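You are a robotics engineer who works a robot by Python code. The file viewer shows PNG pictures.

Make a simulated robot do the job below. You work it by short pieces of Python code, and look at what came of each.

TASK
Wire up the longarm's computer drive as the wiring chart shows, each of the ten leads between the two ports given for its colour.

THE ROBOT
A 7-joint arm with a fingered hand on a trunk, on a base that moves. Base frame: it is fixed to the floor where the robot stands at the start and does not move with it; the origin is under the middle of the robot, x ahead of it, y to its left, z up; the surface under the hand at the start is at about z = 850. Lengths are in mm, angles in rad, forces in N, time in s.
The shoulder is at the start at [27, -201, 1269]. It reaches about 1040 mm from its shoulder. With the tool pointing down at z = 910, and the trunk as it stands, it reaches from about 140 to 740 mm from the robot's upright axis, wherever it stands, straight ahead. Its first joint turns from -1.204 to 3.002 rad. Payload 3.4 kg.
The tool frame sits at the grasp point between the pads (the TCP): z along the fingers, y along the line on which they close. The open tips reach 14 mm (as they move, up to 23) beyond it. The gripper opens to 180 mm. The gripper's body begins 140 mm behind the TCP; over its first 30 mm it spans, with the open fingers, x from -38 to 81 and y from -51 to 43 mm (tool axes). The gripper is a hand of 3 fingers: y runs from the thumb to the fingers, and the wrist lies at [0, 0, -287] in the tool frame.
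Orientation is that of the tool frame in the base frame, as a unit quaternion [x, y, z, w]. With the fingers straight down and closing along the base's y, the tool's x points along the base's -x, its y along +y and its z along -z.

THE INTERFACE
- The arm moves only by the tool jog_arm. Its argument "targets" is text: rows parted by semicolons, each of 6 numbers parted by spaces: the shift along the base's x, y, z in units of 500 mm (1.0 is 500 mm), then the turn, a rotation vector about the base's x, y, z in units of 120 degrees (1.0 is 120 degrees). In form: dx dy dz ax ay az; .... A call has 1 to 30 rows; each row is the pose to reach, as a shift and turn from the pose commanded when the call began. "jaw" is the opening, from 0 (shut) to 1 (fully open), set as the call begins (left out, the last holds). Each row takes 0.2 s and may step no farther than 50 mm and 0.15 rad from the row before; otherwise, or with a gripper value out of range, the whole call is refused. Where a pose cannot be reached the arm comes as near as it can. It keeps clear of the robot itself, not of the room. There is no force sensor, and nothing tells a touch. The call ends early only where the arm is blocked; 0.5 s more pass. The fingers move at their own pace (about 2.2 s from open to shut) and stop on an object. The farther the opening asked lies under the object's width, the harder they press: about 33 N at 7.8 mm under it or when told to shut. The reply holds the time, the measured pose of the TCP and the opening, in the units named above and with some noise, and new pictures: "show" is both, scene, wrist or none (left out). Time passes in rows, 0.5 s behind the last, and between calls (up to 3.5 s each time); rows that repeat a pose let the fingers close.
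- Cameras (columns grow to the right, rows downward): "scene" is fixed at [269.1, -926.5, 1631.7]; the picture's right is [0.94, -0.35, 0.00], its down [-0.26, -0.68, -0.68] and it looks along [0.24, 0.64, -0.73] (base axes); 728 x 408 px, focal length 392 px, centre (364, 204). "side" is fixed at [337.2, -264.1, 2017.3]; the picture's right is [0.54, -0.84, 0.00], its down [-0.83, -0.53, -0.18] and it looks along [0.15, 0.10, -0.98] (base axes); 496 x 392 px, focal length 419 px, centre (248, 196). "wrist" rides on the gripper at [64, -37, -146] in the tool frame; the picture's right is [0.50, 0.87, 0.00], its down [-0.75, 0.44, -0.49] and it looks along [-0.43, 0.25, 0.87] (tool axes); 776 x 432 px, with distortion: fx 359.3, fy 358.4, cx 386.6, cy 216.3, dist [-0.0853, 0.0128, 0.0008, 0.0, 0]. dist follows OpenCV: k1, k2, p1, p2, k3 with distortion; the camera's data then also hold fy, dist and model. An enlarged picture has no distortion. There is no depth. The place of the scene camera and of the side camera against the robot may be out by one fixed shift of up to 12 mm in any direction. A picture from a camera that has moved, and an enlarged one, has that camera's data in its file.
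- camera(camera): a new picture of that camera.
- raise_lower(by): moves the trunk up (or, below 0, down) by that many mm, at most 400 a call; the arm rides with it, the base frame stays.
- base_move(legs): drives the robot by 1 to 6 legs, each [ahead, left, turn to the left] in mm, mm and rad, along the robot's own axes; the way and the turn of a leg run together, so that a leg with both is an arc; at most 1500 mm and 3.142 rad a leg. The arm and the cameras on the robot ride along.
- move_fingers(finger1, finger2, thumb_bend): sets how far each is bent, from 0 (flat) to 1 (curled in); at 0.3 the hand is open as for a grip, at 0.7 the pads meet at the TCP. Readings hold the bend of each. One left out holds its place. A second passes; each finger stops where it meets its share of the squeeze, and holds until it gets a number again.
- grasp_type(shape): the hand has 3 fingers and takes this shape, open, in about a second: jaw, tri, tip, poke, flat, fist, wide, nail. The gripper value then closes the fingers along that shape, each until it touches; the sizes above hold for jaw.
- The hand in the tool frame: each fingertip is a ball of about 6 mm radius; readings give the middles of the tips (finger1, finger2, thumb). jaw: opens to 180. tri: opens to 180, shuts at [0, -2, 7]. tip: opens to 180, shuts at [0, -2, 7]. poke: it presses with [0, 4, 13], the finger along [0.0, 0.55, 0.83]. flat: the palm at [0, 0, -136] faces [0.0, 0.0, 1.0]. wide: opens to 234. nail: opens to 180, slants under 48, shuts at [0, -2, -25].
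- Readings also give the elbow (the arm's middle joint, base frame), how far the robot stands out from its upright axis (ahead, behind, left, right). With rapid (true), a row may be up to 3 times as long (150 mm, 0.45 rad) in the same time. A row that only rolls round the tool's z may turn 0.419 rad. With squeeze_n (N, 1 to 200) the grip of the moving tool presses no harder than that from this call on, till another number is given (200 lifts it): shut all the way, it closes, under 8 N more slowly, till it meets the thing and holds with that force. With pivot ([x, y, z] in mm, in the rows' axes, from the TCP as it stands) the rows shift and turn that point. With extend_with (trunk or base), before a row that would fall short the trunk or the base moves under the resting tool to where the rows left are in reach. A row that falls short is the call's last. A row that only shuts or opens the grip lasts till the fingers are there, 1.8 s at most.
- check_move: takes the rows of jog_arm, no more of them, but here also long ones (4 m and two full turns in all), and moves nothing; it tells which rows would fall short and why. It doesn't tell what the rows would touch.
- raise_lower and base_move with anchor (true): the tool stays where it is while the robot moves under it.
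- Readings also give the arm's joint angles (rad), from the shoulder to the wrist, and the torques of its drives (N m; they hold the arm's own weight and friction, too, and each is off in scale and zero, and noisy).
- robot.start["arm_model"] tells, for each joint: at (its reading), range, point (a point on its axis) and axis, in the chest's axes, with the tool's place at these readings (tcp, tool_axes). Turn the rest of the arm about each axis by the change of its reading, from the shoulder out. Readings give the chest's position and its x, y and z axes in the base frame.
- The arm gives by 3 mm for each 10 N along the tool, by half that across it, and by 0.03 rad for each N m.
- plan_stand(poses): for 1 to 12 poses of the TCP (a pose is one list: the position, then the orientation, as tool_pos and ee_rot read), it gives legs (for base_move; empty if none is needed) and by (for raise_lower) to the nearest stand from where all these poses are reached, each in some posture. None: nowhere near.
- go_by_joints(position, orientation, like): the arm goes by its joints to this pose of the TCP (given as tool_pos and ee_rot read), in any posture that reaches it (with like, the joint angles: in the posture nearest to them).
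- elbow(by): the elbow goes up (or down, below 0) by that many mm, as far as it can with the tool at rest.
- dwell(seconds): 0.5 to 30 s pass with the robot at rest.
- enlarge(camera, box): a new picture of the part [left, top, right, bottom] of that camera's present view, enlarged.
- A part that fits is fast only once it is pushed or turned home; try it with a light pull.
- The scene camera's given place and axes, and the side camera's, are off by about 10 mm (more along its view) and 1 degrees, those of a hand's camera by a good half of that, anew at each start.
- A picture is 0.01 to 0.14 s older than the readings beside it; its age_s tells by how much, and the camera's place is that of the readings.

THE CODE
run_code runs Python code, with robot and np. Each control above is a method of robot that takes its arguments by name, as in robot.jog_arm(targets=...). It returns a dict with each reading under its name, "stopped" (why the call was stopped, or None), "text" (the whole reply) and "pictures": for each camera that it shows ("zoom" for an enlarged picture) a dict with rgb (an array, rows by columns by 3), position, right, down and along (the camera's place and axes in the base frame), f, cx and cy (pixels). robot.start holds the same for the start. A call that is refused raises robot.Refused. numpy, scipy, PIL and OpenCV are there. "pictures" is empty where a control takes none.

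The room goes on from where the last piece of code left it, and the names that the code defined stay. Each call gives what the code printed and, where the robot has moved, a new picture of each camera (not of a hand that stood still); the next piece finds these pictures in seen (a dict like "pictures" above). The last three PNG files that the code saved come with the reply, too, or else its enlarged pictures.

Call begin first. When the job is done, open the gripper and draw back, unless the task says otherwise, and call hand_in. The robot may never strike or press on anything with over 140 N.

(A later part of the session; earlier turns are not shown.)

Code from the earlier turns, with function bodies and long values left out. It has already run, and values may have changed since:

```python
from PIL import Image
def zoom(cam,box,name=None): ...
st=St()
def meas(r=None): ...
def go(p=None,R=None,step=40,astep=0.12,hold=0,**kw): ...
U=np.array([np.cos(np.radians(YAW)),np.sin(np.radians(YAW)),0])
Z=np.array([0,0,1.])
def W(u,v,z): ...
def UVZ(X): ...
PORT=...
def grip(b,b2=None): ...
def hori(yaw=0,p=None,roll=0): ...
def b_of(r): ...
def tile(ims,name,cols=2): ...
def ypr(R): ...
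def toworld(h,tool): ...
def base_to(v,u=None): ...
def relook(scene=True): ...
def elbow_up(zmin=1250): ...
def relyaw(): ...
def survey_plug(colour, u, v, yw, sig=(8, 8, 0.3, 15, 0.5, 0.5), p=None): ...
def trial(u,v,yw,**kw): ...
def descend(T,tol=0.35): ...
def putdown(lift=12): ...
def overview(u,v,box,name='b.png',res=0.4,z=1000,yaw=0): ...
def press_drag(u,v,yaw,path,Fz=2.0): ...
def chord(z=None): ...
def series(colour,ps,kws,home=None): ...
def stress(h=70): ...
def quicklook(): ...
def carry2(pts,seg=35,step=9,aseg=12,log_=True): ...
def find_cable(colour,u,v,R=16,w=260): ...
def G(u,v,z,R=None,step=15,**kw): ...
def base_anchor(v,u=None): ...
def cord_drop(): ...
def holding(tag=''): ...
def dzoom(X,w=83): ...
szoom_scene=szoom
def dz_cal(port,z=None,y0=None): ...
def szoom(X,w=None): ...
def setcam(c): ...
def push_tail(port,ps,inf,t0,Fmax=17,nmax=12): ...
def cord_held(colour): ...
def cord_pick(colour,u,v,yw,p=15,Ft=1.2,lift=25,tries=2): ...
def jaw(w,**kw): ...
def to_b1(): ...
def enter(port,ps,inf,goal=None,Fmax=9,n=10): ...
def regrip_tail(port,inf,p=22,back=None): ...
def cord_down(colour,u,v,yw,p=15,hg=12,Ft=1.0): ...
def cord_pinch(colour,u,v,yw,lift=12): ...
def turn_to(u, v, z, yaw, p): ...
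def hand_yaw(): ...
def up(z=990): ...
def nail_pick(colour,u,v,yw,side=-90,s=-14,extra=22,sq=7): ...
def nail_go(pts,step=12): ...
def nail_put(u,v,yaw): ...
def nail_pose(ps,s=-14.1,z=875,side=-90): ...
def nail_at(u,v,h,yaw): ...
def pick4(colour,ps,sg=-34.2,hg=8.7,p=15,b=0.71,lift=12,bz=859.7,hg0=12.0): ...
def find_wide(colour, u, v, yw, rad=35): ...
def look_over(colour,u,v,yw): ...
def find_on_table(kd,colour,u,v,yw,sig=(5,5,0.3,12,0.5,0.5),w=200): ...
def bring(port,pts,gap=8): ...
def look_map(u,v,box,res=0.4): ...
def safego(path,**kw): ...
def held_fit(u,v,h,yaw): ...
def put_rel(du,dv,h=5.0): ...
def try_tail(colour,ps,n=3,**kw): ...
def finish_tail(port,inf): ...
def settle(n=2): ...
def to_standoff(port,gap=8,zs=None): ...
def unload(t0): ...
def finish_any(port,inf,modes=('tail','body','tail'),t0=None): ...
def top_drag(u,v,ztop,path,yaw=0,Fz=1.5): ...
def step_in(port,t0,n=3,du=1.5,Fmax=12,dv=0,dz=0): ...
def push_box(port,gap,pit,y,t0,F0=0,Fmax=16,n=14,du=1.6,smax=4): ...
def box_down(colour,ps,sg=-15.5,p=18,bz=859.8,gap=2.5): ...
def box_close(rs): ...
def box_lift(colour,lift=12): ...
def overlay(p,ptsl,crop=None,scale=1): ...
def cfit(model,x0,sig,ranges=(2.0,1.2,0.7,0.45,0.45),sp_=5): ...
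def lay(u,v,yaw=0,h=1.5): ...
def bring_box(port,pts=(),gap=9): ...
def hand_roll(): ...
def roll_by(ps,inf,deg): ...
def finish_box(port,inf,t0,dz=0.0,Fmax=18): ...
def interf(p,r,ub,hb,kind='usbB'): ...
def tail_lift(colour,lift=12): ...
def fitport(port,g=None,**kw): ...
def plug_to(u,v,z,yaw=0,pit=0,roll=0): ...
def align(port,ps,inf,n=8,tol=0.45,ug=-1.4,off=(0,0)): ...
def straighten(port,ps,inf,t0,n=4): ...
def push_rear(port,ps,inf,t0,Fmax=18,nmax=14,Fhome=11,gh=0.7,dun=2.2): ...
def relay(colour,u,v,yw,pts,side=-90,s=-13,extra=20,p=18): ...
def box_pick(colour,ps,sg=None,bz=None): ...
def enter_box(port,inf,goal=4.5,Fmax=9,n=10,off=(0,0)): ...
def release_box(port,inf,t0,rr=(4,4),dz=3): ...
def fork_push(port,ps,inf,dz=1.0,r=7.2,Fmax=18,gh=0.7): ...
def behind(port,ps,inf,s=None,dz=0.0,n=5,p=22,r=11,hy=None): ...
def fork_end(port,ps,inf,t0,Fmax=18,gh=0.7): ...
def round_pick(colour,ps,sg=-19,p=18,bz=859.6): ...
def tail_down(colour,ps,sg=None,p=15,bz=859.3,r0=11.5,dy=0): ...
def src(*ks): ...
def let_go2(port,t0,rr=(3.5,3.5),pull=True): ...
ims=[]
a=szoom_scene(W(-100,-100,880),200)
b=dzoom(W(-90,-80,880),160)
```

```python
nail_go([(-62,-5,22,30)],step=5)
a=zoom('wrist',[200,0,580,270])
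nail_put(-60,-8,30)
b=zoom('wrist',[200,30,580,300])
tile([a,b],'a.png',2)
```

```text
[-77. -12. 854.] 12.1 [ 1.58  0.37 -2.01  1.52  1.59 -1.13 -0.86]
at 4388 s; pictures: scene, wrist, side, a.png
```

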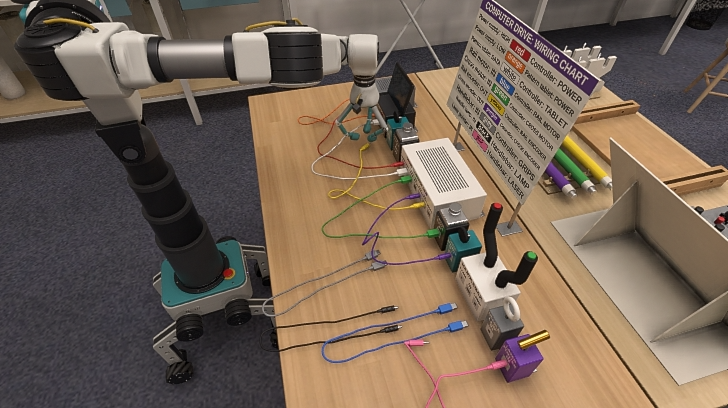

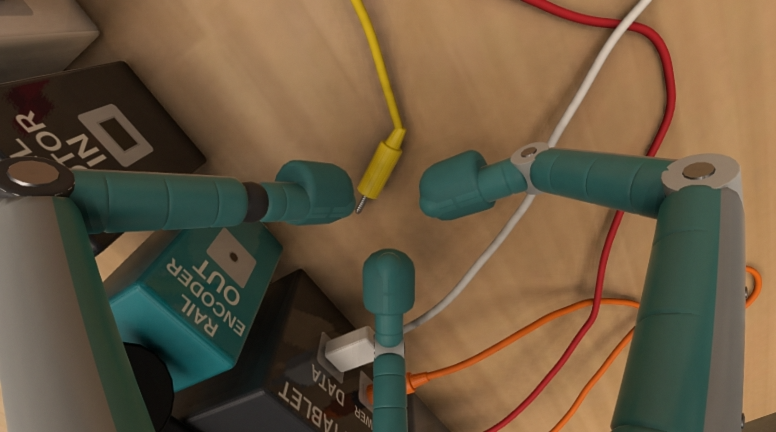

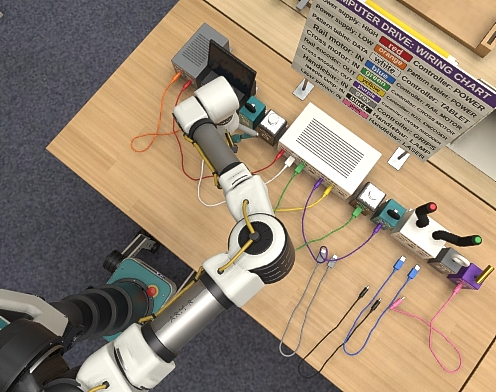

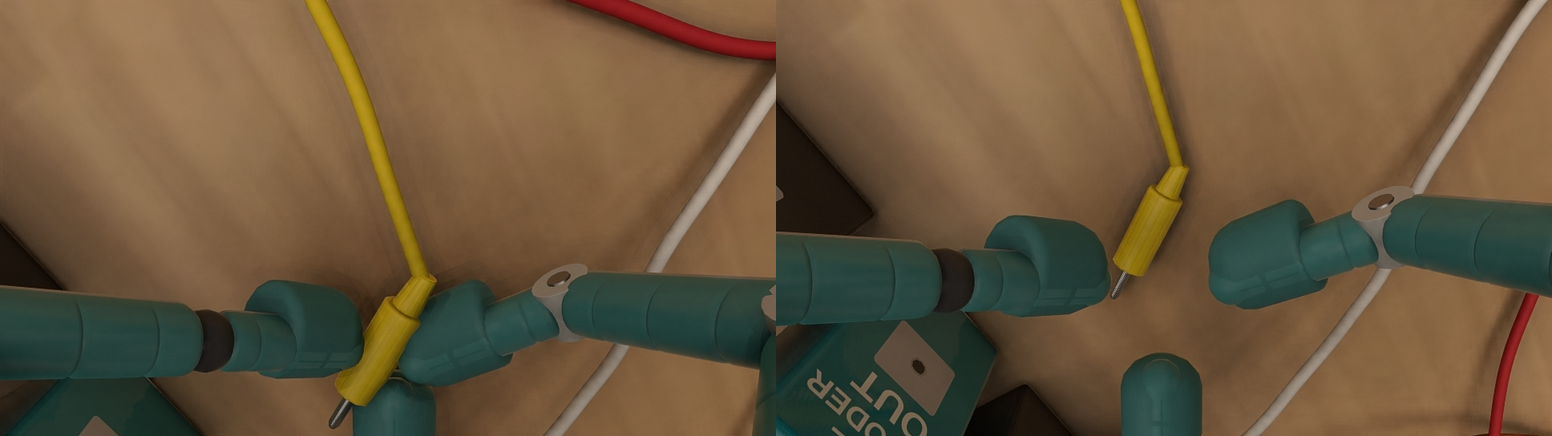

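```python
go(st.p+Z*60-U*40,step=15); G(-150,-30,1000,step=25)
to_b1(); turn_to(-130,-40,990,25,16)
base_anchor(115); elbow_up(1300)
turn_to(-90,-30,960,33,16)
u,v,yw=look_over('yellow',-60,-8,33); ps,top=survey_plug('yellow',u,v,yw,sig=(4,4,.3,8,.5,.5),p=16); tile([top],'a.png',1)
print(st.last['joint angles'],st.last['elbow'])
```

```text
[-148.  -36. 1000.] elbow [343.5, -316.6, 1385.8] j [ 1.86  0.56 -1.95  1.92  1.72 -1.28 -0.7 ] [[18.0, 12.0, -25.7], [-17.4, 11.1, -25.0]] None
[[36.9, 21.2, 6.8], [-37.2, 22.0, 8.1], [0.3, 53.8, -38.6]]
base None (array([-685.32,  116.02]), -0.002) tool [-130.  -45.  990.] [258.0, -329.7, 1376.7]
blobs [[5.0, -64.0, -11.0, 34.0]]
yellow at [-63.2 -11.1 855.5] yaw 32.7 inl 0.64 score 366
  blocked area left/right mm2 [0.0, 0.0]
[1.772, 0.878, -2.175, 1.995, 1.283, -0.89, -2.419] [299.4, -297.0, 1336.4]
at 4409 s; pictures: scene, wrist, side, a.png
```

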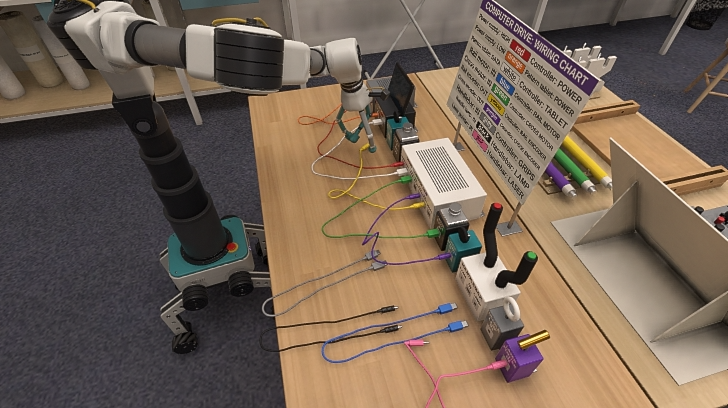

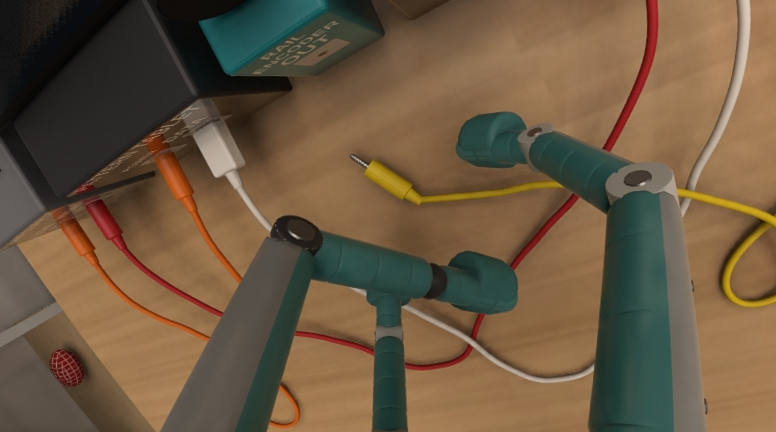

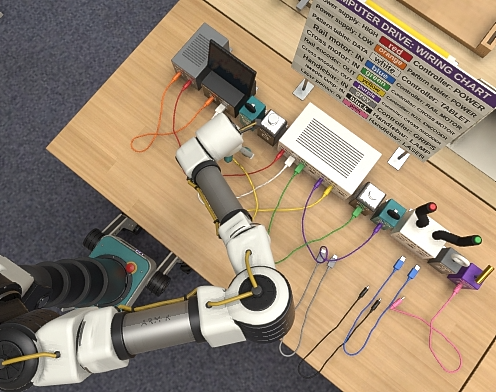

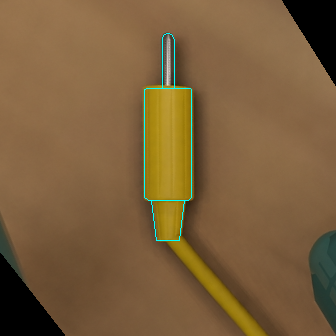

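```python
port='railenc'
ps=tail_down('yellow',ps,p=16,sg=-33.2); grip(0.71); print(st.last['fingertips'][:2]); ps2,ims=tail_lift('yellow')
tile(st.dbg+ims,'a.png',2)
```

```text
yellow at [-63.7 -11.4 855.1] yaw 33.8 inl 0.57 score 351
yellow at [-63.6 -10.9 856.1] yaw 33.2 inl 0.75 score 374
  balls [[-36.5, -12.5, 2.5], [-37.6, 11.5, 2.1]] mid [-37.1  -0.5   2.3] bz 859.0
[[4.6, 1.6, 7.0], [-5.4, 1.8, 7.1]]
plug [-58.7  -9.3 863.3] ypr [31.5 -3.  -0. ] inl 0.79 balls [-36.6  -5.6   7.2] [-36.9   3.8   6.8]
frac 0.91 relyaw -2.0 [[4.6, 1.6, 7.0], [-4.8, 1.7, 7.3]]
at 4424 s; pictures: scene, wrist, side, a.png
```

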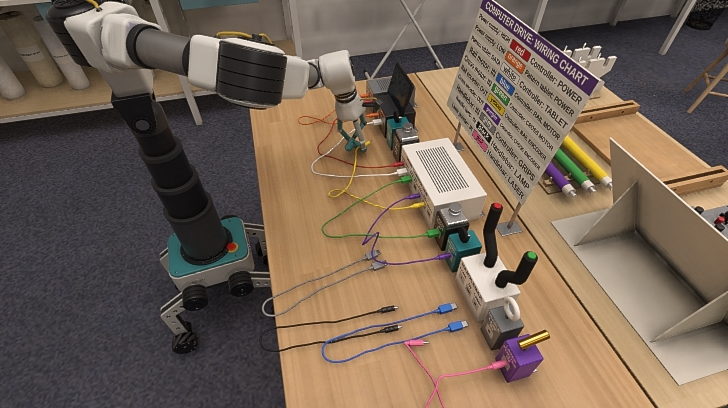

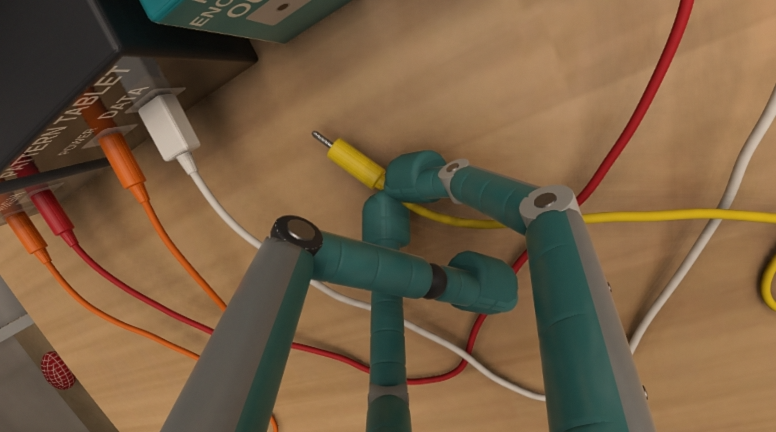

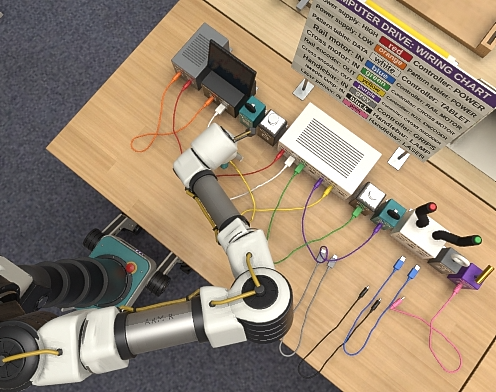

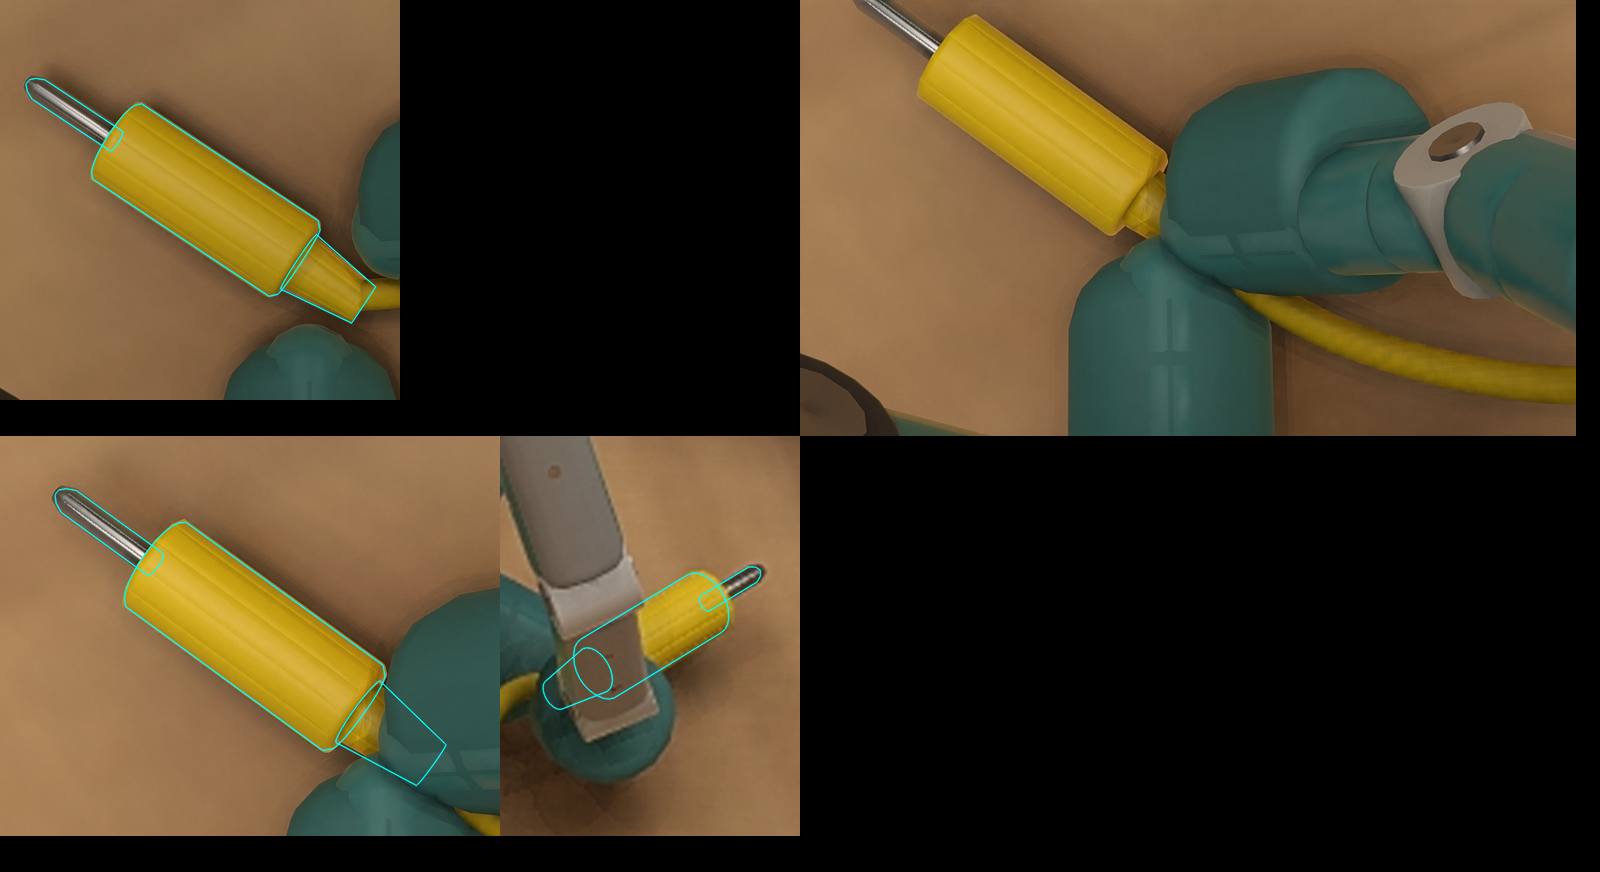

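```python
ps=ps2
for y in (24,16,8,0):
    carry2([(-55,-14-(32-y)*0.4,864,y)],seg=20,step=5,aseg=8)
    g=toworld(st.H,meas()); print(y,UVZ(g[0]).round(1),ypr(g[1]).round(1),st.last['fingertips'][:2])
    if abs(relyaw())>9: break
ps,im=relook(); tile([im],'a.png',1)
```

```text
relyaw [-1.6]
24 [-55.  -15.7 865.5] [24.7 -3.8  0. ] [[4.6, 1.6, 7.0], [-4.8, 1.7, 7.3]]
relyaw [-1.3, -0.8]
16 [-55.5 -19.5 864. ] [16.3 -4.6 -0. ] [[4.6, 1.6, 7.0], [-4.8, 1.7, 7.3]]
relyaw [-0.6, -0.3]
8 [-55.2 -21.9 864.1] [ 8.3 -4.4  0.1] [[4.6, 1.6, 7.0], [-4.8, 1.7, 7.3]]
relyaw [-0.1, 0.1]
0 [-55.7 -26.6 864.9] [ 0.3 -4.5  0.2] [[4.6, 1.6, 7.0], [-4.8, 1.7, 7.3]]
plug [-54.8 -26.1 865.5] ypr [ 0.2 -4.3  0.2] inl 0.84 balls [-36.7  -5.8   7.6] [-36.7   3.6   7.2]
at 4430 s; pictures: scene, wrist, side, a.png
```

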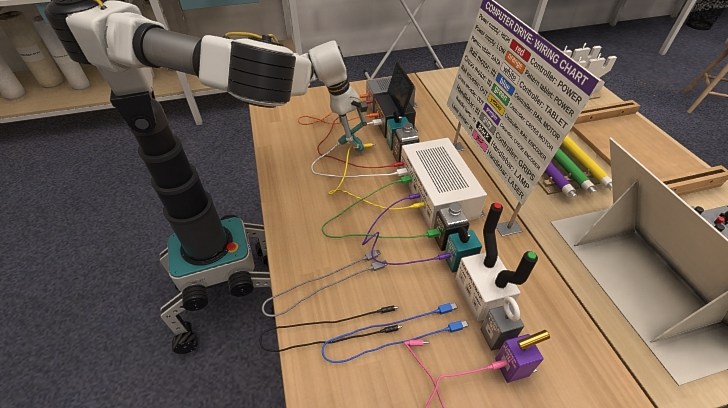

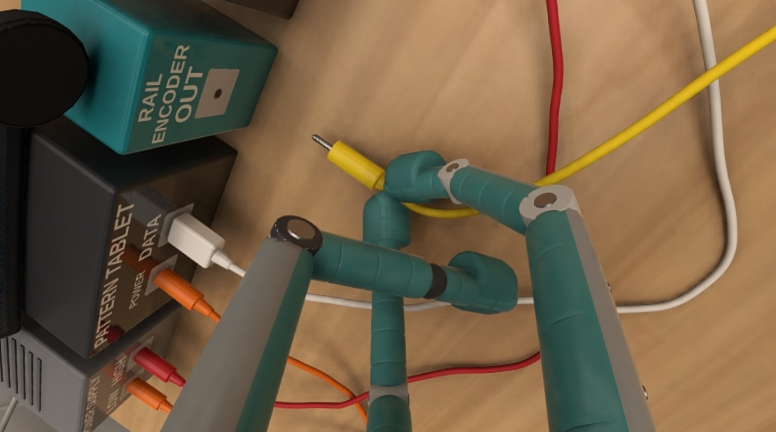

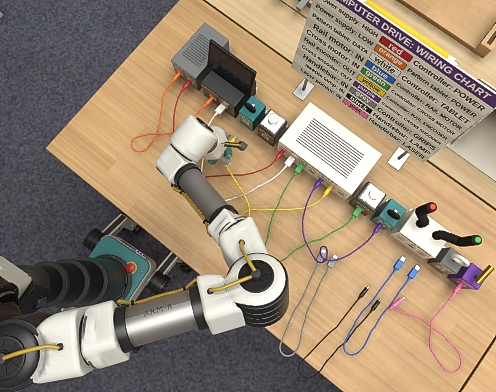

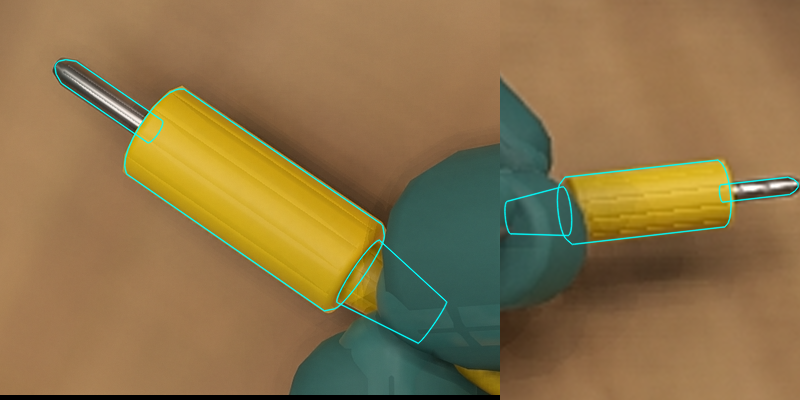

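```python
carry2([(-50,PORT[port],889,0)],seg=15,step=6)
ps,im=relook(); ps,inf,im=to_standoff(port,gap=7); ps,inf,ims=align(port,ps,inf); print(relyaw())
tile([im]+ims[-1:],'a.png',1)
```

```text
relyaw [0.1, 0.1]
plug [-48.8 -26.2 889.8] ypr [ 0.2 -4.2  0.1] inl 0.89 balls [-36.5  -5.6   7.1] [-36.5   3.8   6.8]
tip [-7.3 -1.5  2. ] root [-21.   -1.5   1.9] ypr [ 0.   0.7 -0.1] inl 0.87 ncc 0.73 dt [ 0.3 -0.5  0.5] [0.1 0.1] balls [-36.4  -5.6   7.2] [-36.4   3.8   6.8]
tip [-4.2 -0.8  0.2] root [-17.9  -0.9   0.1] ypr [ 0.2  0.3 -0.1] inl 0.79 ncc 0.72 dt [ 0.8 -1.5  0.2] [0.  0.1] balls [-36.7  -5.5   6.7] [-36.6   3.9   6.3]
tip [-2.4 -0.9 -0.2] root [-16.1  -0.9  -0.1] ypr [ 0.3 -0.2 -0.1] inl 0.75 ncc 0.71 dt [ 1.  -1.3 -0.2] [0.  0.1] balls [-36.7  -5.4   6.5] [-36.6   4.    6.1]
tip [-2.3 -0.8 -0. ] root [-16.   -0.9  -0. ] ypr [ 0.2 -0.1 -0.1] inl 0.78 ncc 0.72 dt [ 0.9 -1.2 -0.1] [0.  0.1] balls [-36.7  -5.4   6.6] [-36.7   4.    6.2]
tip [-1.4  0.5 -0.6] root [-15.1   0.5  -0.5] ypr [ 0.2 -0.2 -0.1] inl 0.79 ncc 0.73 dt [ 1.2 -1.   0.9] [-0.   0.1] balls [-36.8  -5.2   6.2] [-36.7   4.2   5.8]
tip [-1.2 -0.2  0.2] root [-14.9  -0.2   0.1] ypr [ 0.   0.3 -0.1] inl 0.80 ncc 0.72 dt [ 1.4 -0.8  0.9] [0.  0.1] balls [-36.7  -5.3   6.3] [-36.6   4.1   5.9]
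0.14953264264557925
at 4437 s; pictures: scene, wrist, side, a.png
```

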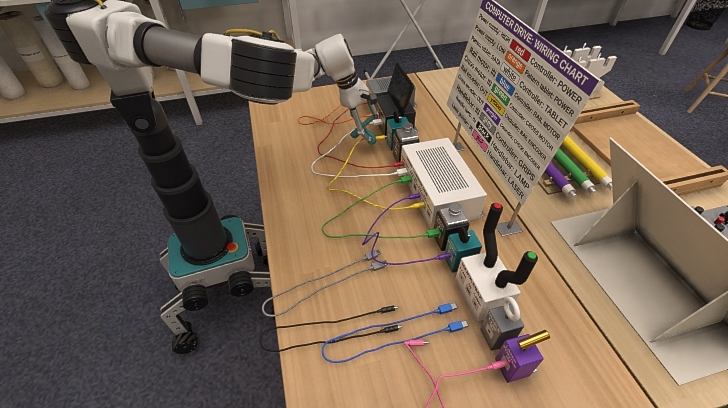

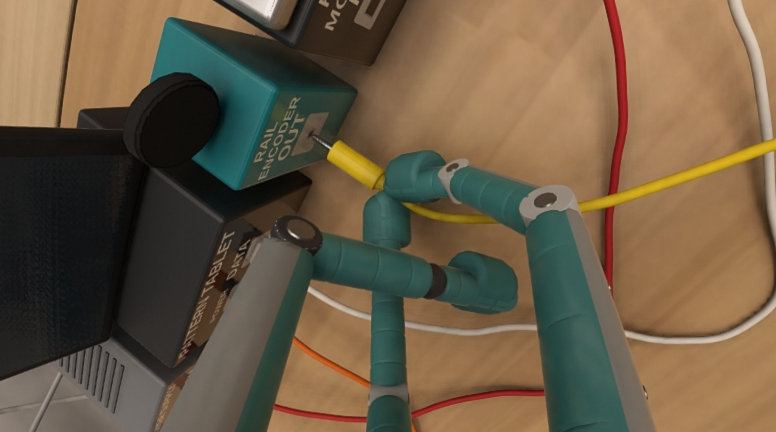

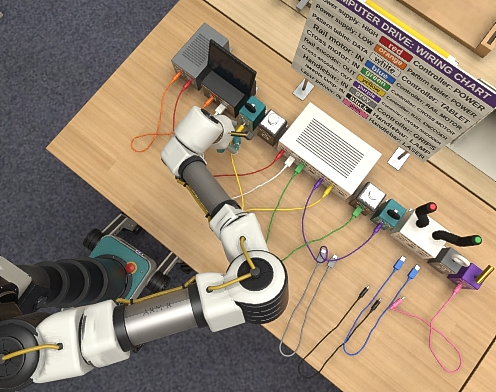

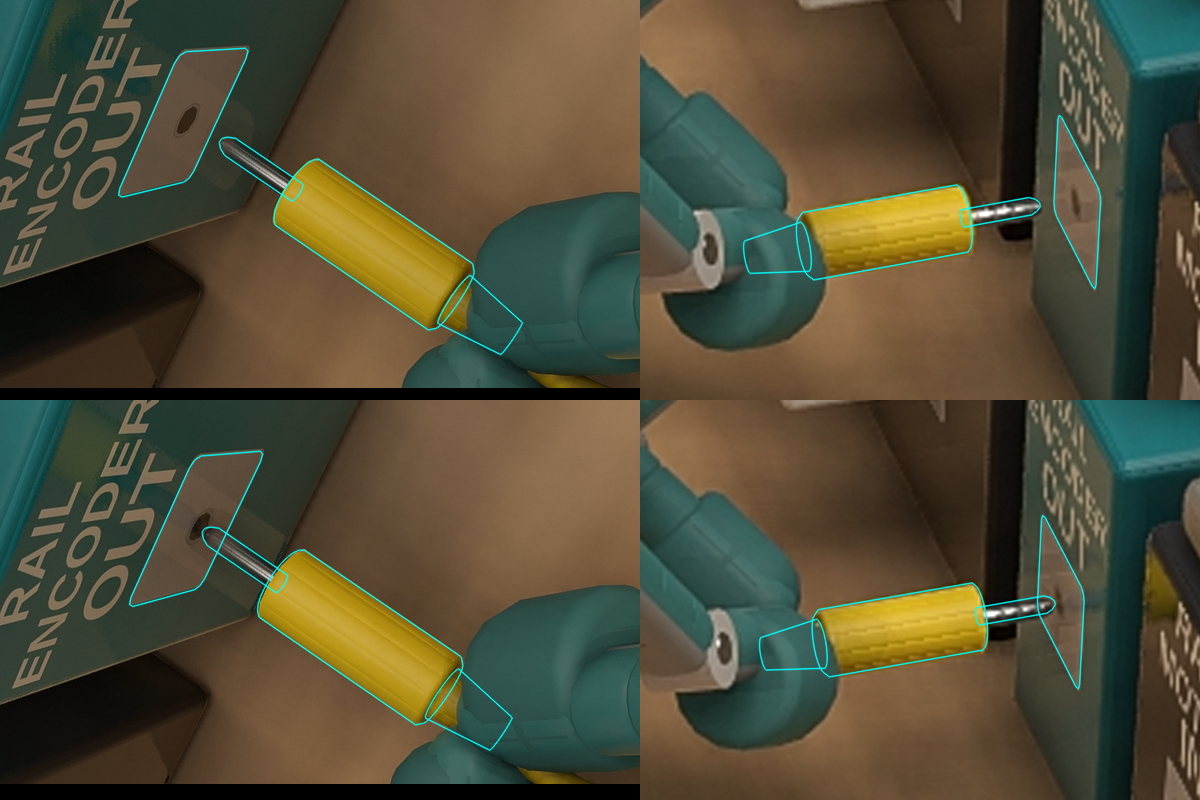

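```python
ps,inf,ims,t0=enter(port,ps,inf,goal=6.3,Fmax=9)
st.inf,st.t0=inf,t0
tile(ims[-2:],'a.png',1)
```

```text
tip [ 0.3 -0.4  0.5] root [-13.4  -0.4   0.3] ypr [-0.1  1.  -0.1] inl 0.81 ncc 0.72 dt [ 0.9 -1.5  0.8] [0.  0.1] balls [-36.6  -5.2   6.4] [-36.6   4.2   6. ]
     F [-0.3  0.6 -0.3] [[4.6, 1.6, 7.0], [-4.8, 1.7, 7.3]]
tip [ 1.5 -0.7  1.6] root [-12.2  -0.5   1.1] ypr [-0.8  1.9 -0.1] inl 0.97 ncc 0.73 dt [ 0.2 -1.7  0.8] [0.1 0.1] balls [-36.1  -5.3   6.6] [-36.3   4.1   6.3]
     F [-0.1  0.4  0.1] [[4.6, 1.6, 7.0], [-4.8, 1.7, 7.3]]
gap 11.6 depth 2.1 yaw 0.4 pit -0.2 roll -0.0 off [-0.3  0.1] inl 0.88 ncc 0.72 score 648 dt [ 1.7 -0.9  0.3] balls [-37.6  -5.7   4.5] [-37.1   5.2   5. ]
     F [ 2.2  0.4 -1.7] [[5.6, 3.5, 7.5], [-5.3, 3.0, 7.1]]
gap 11.0 depth 2.7 yaw -0.4 pit 0.1 roll 0.0 off [-0.1  0.1] inl 0.90 ncc 0.74 score 645 dt [ 1.6 -0.4  0.4] balls [-36.6  -5.6   4.6] [-36.4   5.3   5.1]
     F [ 2.5  0.4 -0.7] [[5.6, 3.5, 7.5], [-5.3, 3.0, 7.1]]
gap 10.6 depth 3.1 yaw 0.2 pit 0.1 roll -0.0 off [-0.3  0.1] inl 0.86 ncc 0.74 score 642 dt [ 1.5 -1.2  0.4] balls [-36.6  -4.7   6. ] [-37.3   5.5   5.9]
     F [ 3.8  0.1 -1.7] [[4.5, 3.7, 6.7], [-5.7, 4.5, 6.4]]
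gap 9.9 depth 3.8 yaw 0.6 pit 1.7 roll 0.0 off [-0.3  0.1] inl 0.91 ncc 0.74 score 636 dt [ 1.5 -0.6 -0.1] balls [-36.7  -5.2   5.6] [-36.1   4.4   5.7]
     F [3.4 0.5 0.5] [[5.0, 5.1, 6.7], [-4.6, 4.6, 6.7]]
gap 9.5 depth 4.2 yaw -0.5 pit 1.3 roll 0.0 off [-0.2  0.1] inl 0.89 ncc 0.75 score 636 dt [ 0.9 -0.5  0.8] balls [-36.1  -5.4   6. ] [-35.6   4.2   6.2]
     F [4.2 0.4 0. ] [[5.0, 5.1, 6.7], [-4.6, 4.6, 6.7]]
gap 7.0 depth 6.7 yaw -0.6 pit 0.8 roll 0.0 off [-0.1  0.1] inl 0.92 ncc 0.75 score 630 dt [ 1.  -0.7  1.5] balls [-36.   -5.4   6.1] [-35.6   4.2   6.2]
     F [ 3.5  0.5 -0. ] [[5.0, 5.1, 6.7], [-4.6, 4.6, 6.7]]
at 4448 s; pictures: scene, wrist, side, a.png
```

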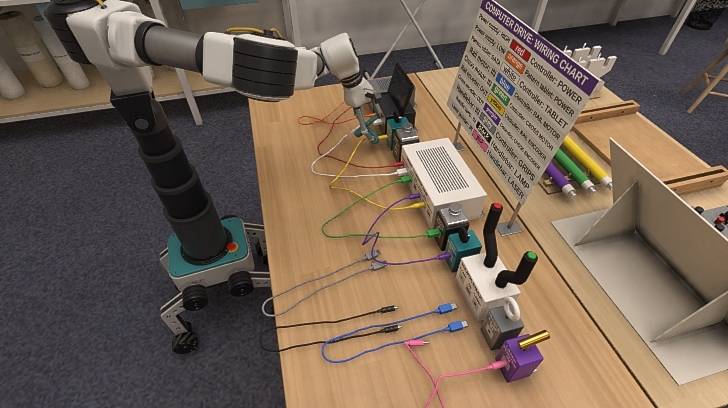

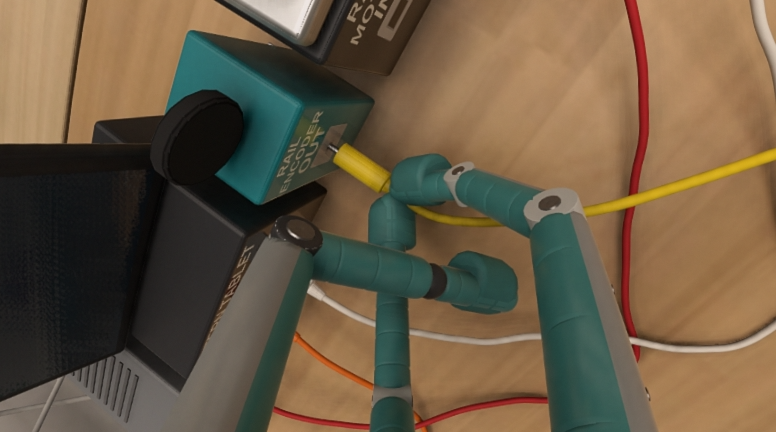

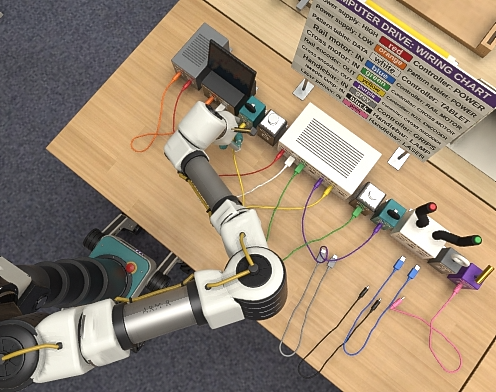

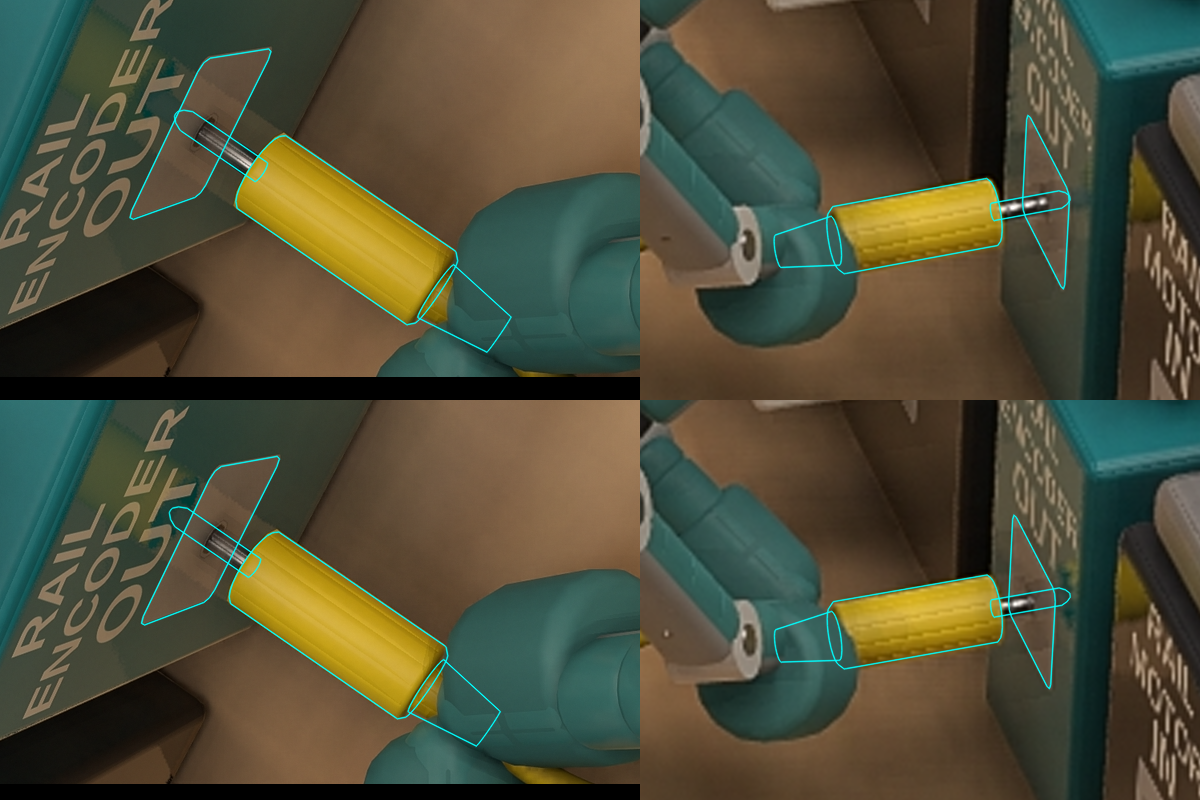

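```python
im=finish_any(port,inf,modes=('body','body'),t0=t0); tile([im],'a.png',1)
```

```text
gap 6.9 depth 6.8 yaw -1.1 pit 2.2 roll 0.0 off [-0.   0.1] inl 0.84 ncc 0.76 score 760 dt [ 1.6 -0.7  1.8] balls [-39.  -15.7   4.8] [-39.3  14.5   5.8]
gap 7.0 depth 6.7 yaw -0.8 pit 1.8 roll 0.0 off [-0.2  0.1] inl 0.82 ncc 0.70 score 652 dt [ 1.3 -0.3  0.6] balls [-23.3 -14.7   1.4] [-23.1  15.5   2.3]
gap 6.9 depth 6.8 yaw -0.9 pit 2.1 roll 0.0 off [-0.   0.1] inl 0.84 ncc 0.74 score 659 dt [ 1.2 -1.7  1. ] balls [-23.8 -13.8   0.5] [-23.6  16.4   1.3]
  residual [-0.3 -0.6 -0.2]
  closed [[9.8, 2.7, 7.6], [-9.3, 1.2, 7.1]] [4.6 0.4 0.5]
gap 6.9 depth 6.8 yaw -0.2 pit -1.0 roll -0.0 off [-0.1  0. ] inl 0.81 ncc 0.72 score 425 dt [ 1.9 -0.8  0.3] balls [-20.8  -9.1   1.1] [-19.4  10.    2.2]
gap 6.9 depth 6.8 yaw 0.2 pit 1.1 roll -0.0 off [-0.1 -0. ] inl 0.81 ncc 0.73 score 404 dt [ 0.9 -0.6  0.3] balls [-20.2  -9.    0. ] [-19.9   9.6   1.1]
     F [ 7.   0.3 -1.1] [[10.4, 4.6, 8.4], [-8.2, 4.2, 7.3]]
gap 6.8 depth 6.9 yaw 0.1 pit 1.5 roll -0.0 off [-0.1  0. ] inl 0.80 ncc 0.72 score 397 dt [ 1.7 -0.3 -0.2] balls [-20.7  -8.3   1.3] [-18.9   8.4   0.9]
     F [ 9.1  0.3 -1.3] [[9.8, 6.1, 7.7], [-6.9, 4.8, 8.5]]
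gap 5.7 depth 8.0 yaw 0.2 pit 0.4 roll -0.0 off [-0.1  0. ] inl 0.81 ncc 0.72 score 385 dt [ 0.3 -0.5  0.4] balls [-20.3  -8.6   2.3] [-19.    8.7   1.8]
     F [10.4  0.1 -1. ] [[9.7, 6.6, 7.7], [-7.6, 5.9, 8.4]]
gap 4.7 depth 9.0 yaw 0.1 pit 0.8 roll -0.0 off [-0.1  0. ] inl 0.75 ncc 0.72 score 375 dt [ 1.8 -0.6  0. ] balls [-20.2  -9.2   2. ] [-18.9   9.5   1.8]
     F [12.4  0.4 -1.1] [[10.3, 7.9, 8.1], [-8.5, 7.1, 8.6]]
gap 4.6 depth 9.1 yaw 0.7 pit 0.5 roll -0.0 off [-0.1  0. ] inl 0.80 ncc 0.72 score 371 dt [ 1.9 -1.4 -0.3] balls [-21.1  -8.2   1.1] [-19.    9.6   2. ]
     F [13.7  0.1 -1.6] [[9.6, 9.9, 8.1], [-8.2, 8.0, 7.8]]
gap 0.3 depth 13.4 yaw 0.5 pit -0.7 roll -0.0 off [-0.1 -0. ] inl 0.80 ncc 0.74 score 340 dt [ 1.3 -1.4 -0.3] balls [-20.6 -10.    2.1] [-19.3   9.3   2.3]
     F [13.6  0.2 -1.5] [[10.9, 9.4, 8.4], [-8.4, 8.5, 8.6]]
gap 0.1 depth 13.6 yaw 0.1 pit 0.7 roll -0.0 off [-0.1 -0. ] inl 0.78 ncc 0.74 score 356 dt [1.3 0.2 0. ] balls [-19.7  -9.7   1.7] [-18.4   9.5   1.8]
     F [13.9  0.5 -1.7] [[10.9, 9.4, 8.4], [-8.4, 8.5, 8.6]]
  pull [-3.1  1.1  0.7]
gap 0.2 depth 13.5 yaw -0.2 pit -2.0 roll -0.0 off [-0.1  0.1] inl 0.88 ncc 0.75 score 749 dt [0.6 0.3 0.4] balls [-46.8 -15.5  22.6] [-47.6  16.5  22.8]
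at 4475 s; pictures: scene, wrist, side, a.png
```

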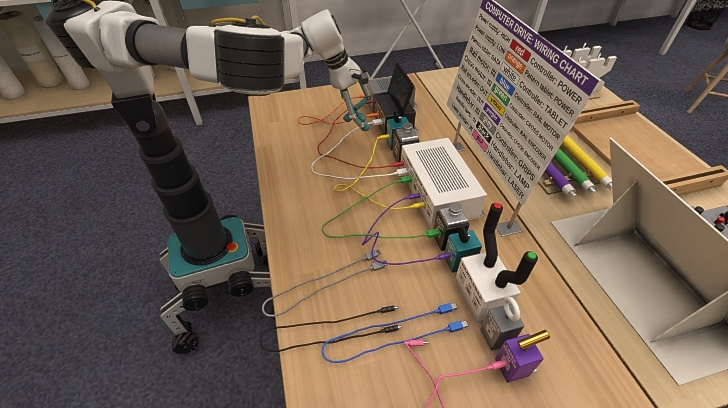

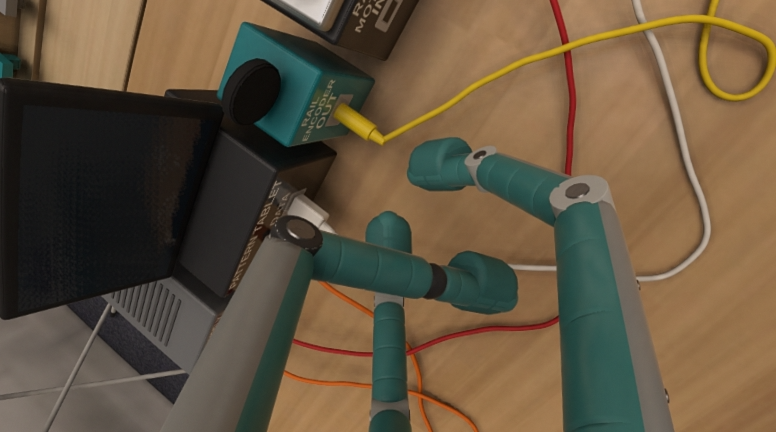

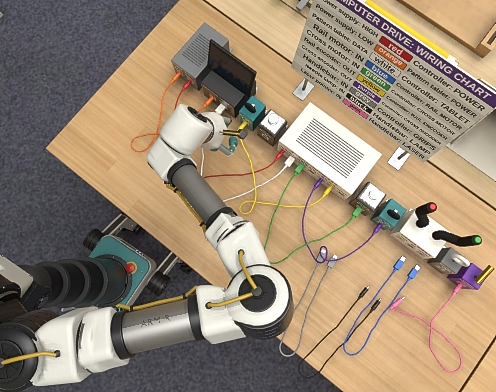

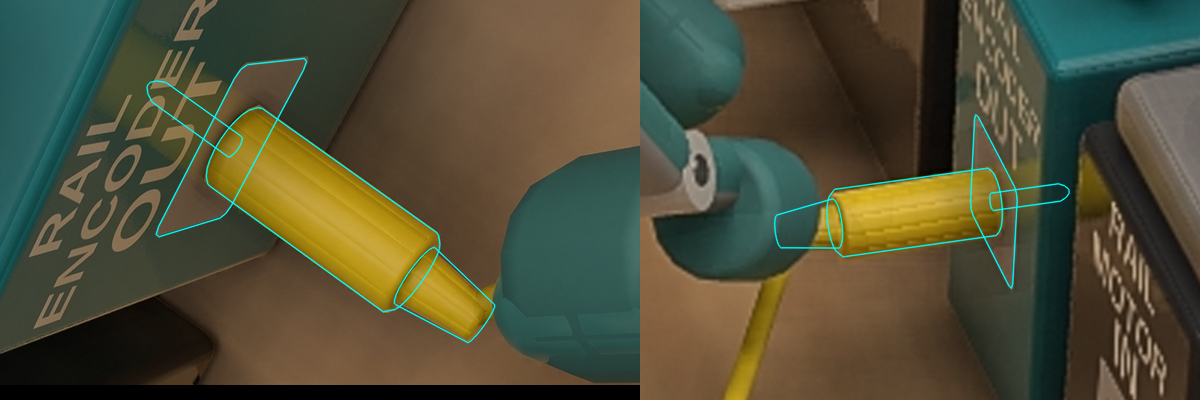

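```python
grip(b_of(42)); G(-150,-60,1050,hori(0,15),step=25)
base_to(-420,-700); st.kb=None; elbow_up(1300)
overview(-200,-600,(10,-420,-380,-820),'b.png',res=0.45,z=1080)
b=dzoom(W(-200,-600,855),200); Image.fromarray(b['rgb']).save('a.png')
```

```text
[-146.  -59. 1048.] elbow [251.0, -333.3, 1376.9] j [ 1.92  1.03 -1.96  2.32  1.37 -1.34 -1.74] [[35.4, 21.4, 7.3], [-36.0, 20.7, 7.7]] None
base None [-55.9, -343.0, 0.006] (array([-702.8 , -414.84]), 0.006) tool [-161.86 -570.59 1050.4 ]
at 4486 s; pictures: scene, wrist, side, b.png, a.png
```

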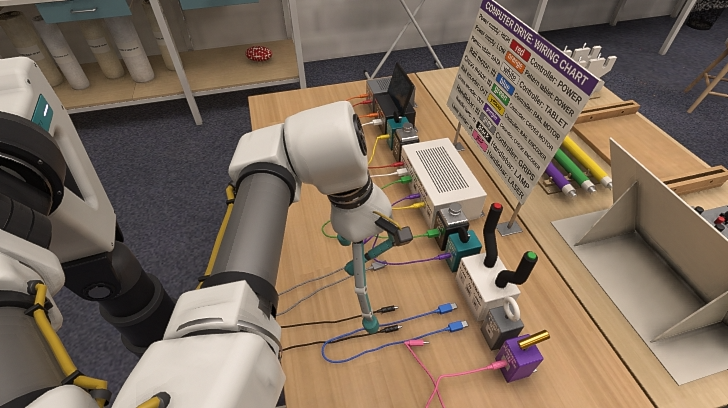

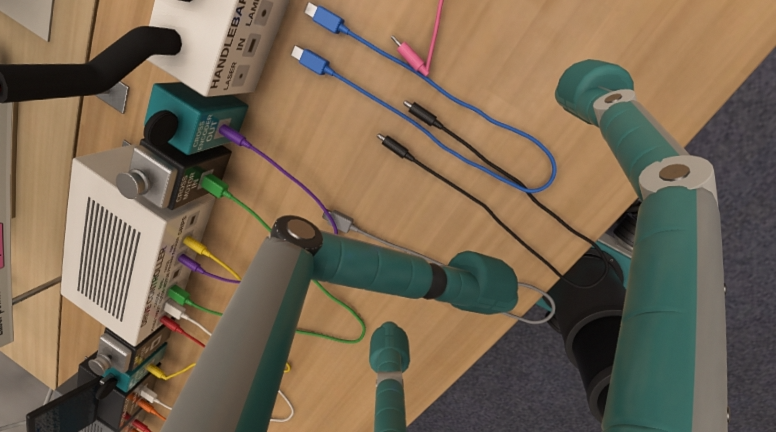

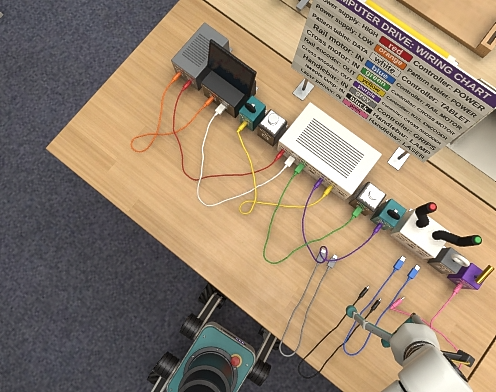

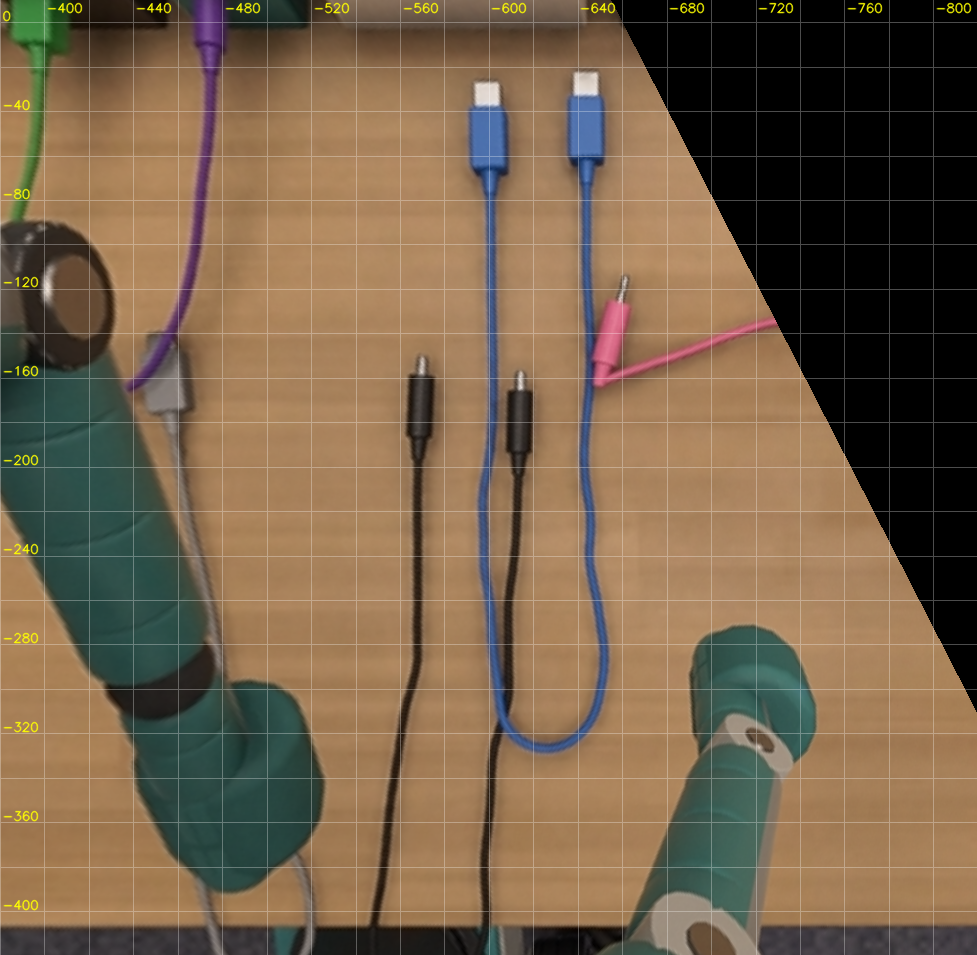

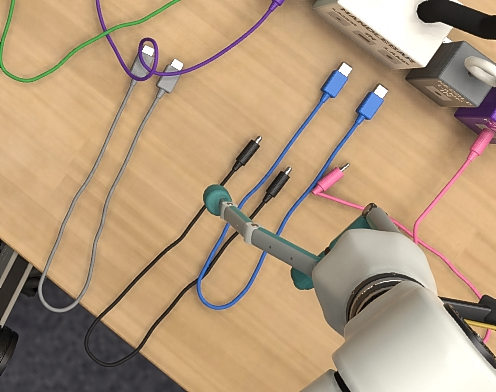

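```python
G(-160,-640,1020,hori(0,15),step=25)
base_anchor(-480,-700); elbow_up(1300)
ok=nail_pick('pink',-126,-658,-15,side=-90,s=-13,extra=16); print(ok)
tile(st.dbg,'a.png',3)
```

```text
[-160. -645. 1020.] elbow [137.4, -881.7, 1354.0] j [ 1.92  1.19 -2.03  2.31  1.31 -1.29 -1.88] [[83.7, 48.5, 7.2], [-83.0, 47.4, 7.0]] None
base None (array([-696.68, -480.15]), -0.002) tool [-161. -643. 1021.] [190.5, -920.4, 1362.2]
pink at [-124.9 -656.9  857.2] yaw -14.0 inl 0.54 score 334
nail down 859.3 [-1.  -0.5 -2. ] shut [[8.7, 7.5, -26.8], [-9.8, 8.1, -25.9], [0.0, -12.5, -25.6]] lifted [[8.7, 7.5, -26.8], [-9.8, 8.1, -25.9], [0.0, -11.0, -26.0]] 12.5
True
at 4517 s; pictures: scene, wrist, side
```

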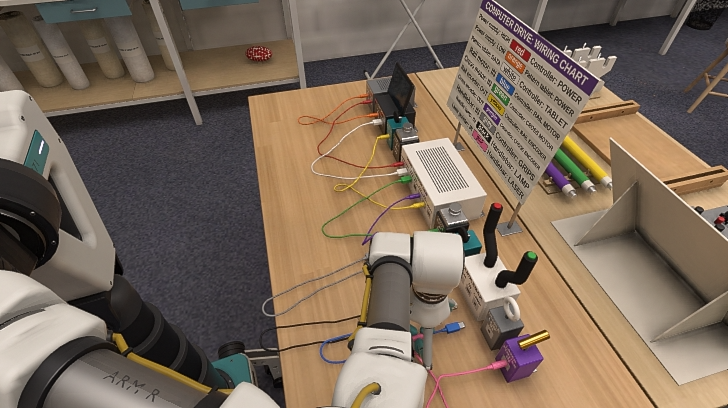

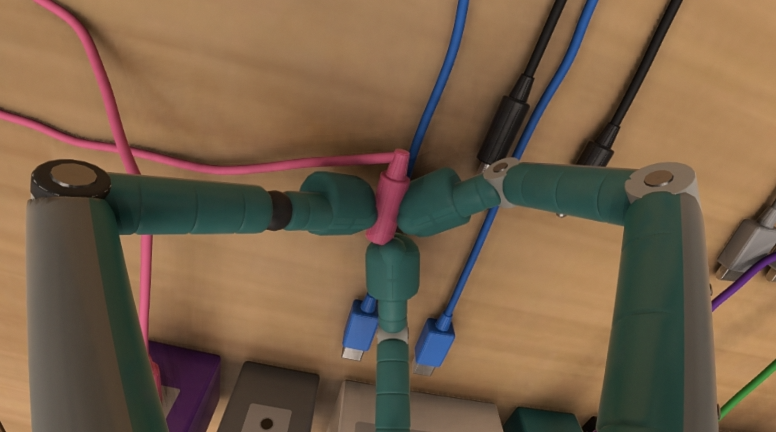

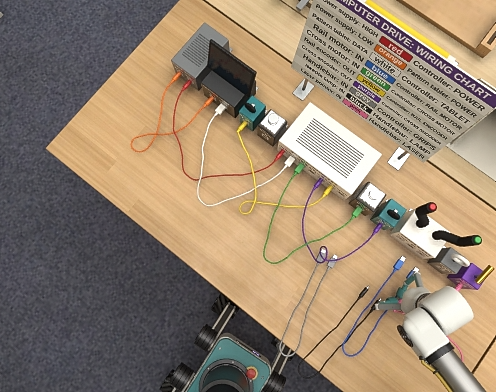

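```python
nail_go([(-140,-665,30,10),(-190,-675,30,55),(-235,-690,28,100),(-262,-705,22,125)],step=10)
a=robot.camera(camera='wrist')['pictures']['wrist']
tile([a],'a.png',1)
```

```text
[-259. -721.  854.] 12.5 [ 1.66  1.16 -2.15  2.3   1.23 -1.18 -2.45]
at 4524 s; pictures: scene, wrist, side, a.png
```

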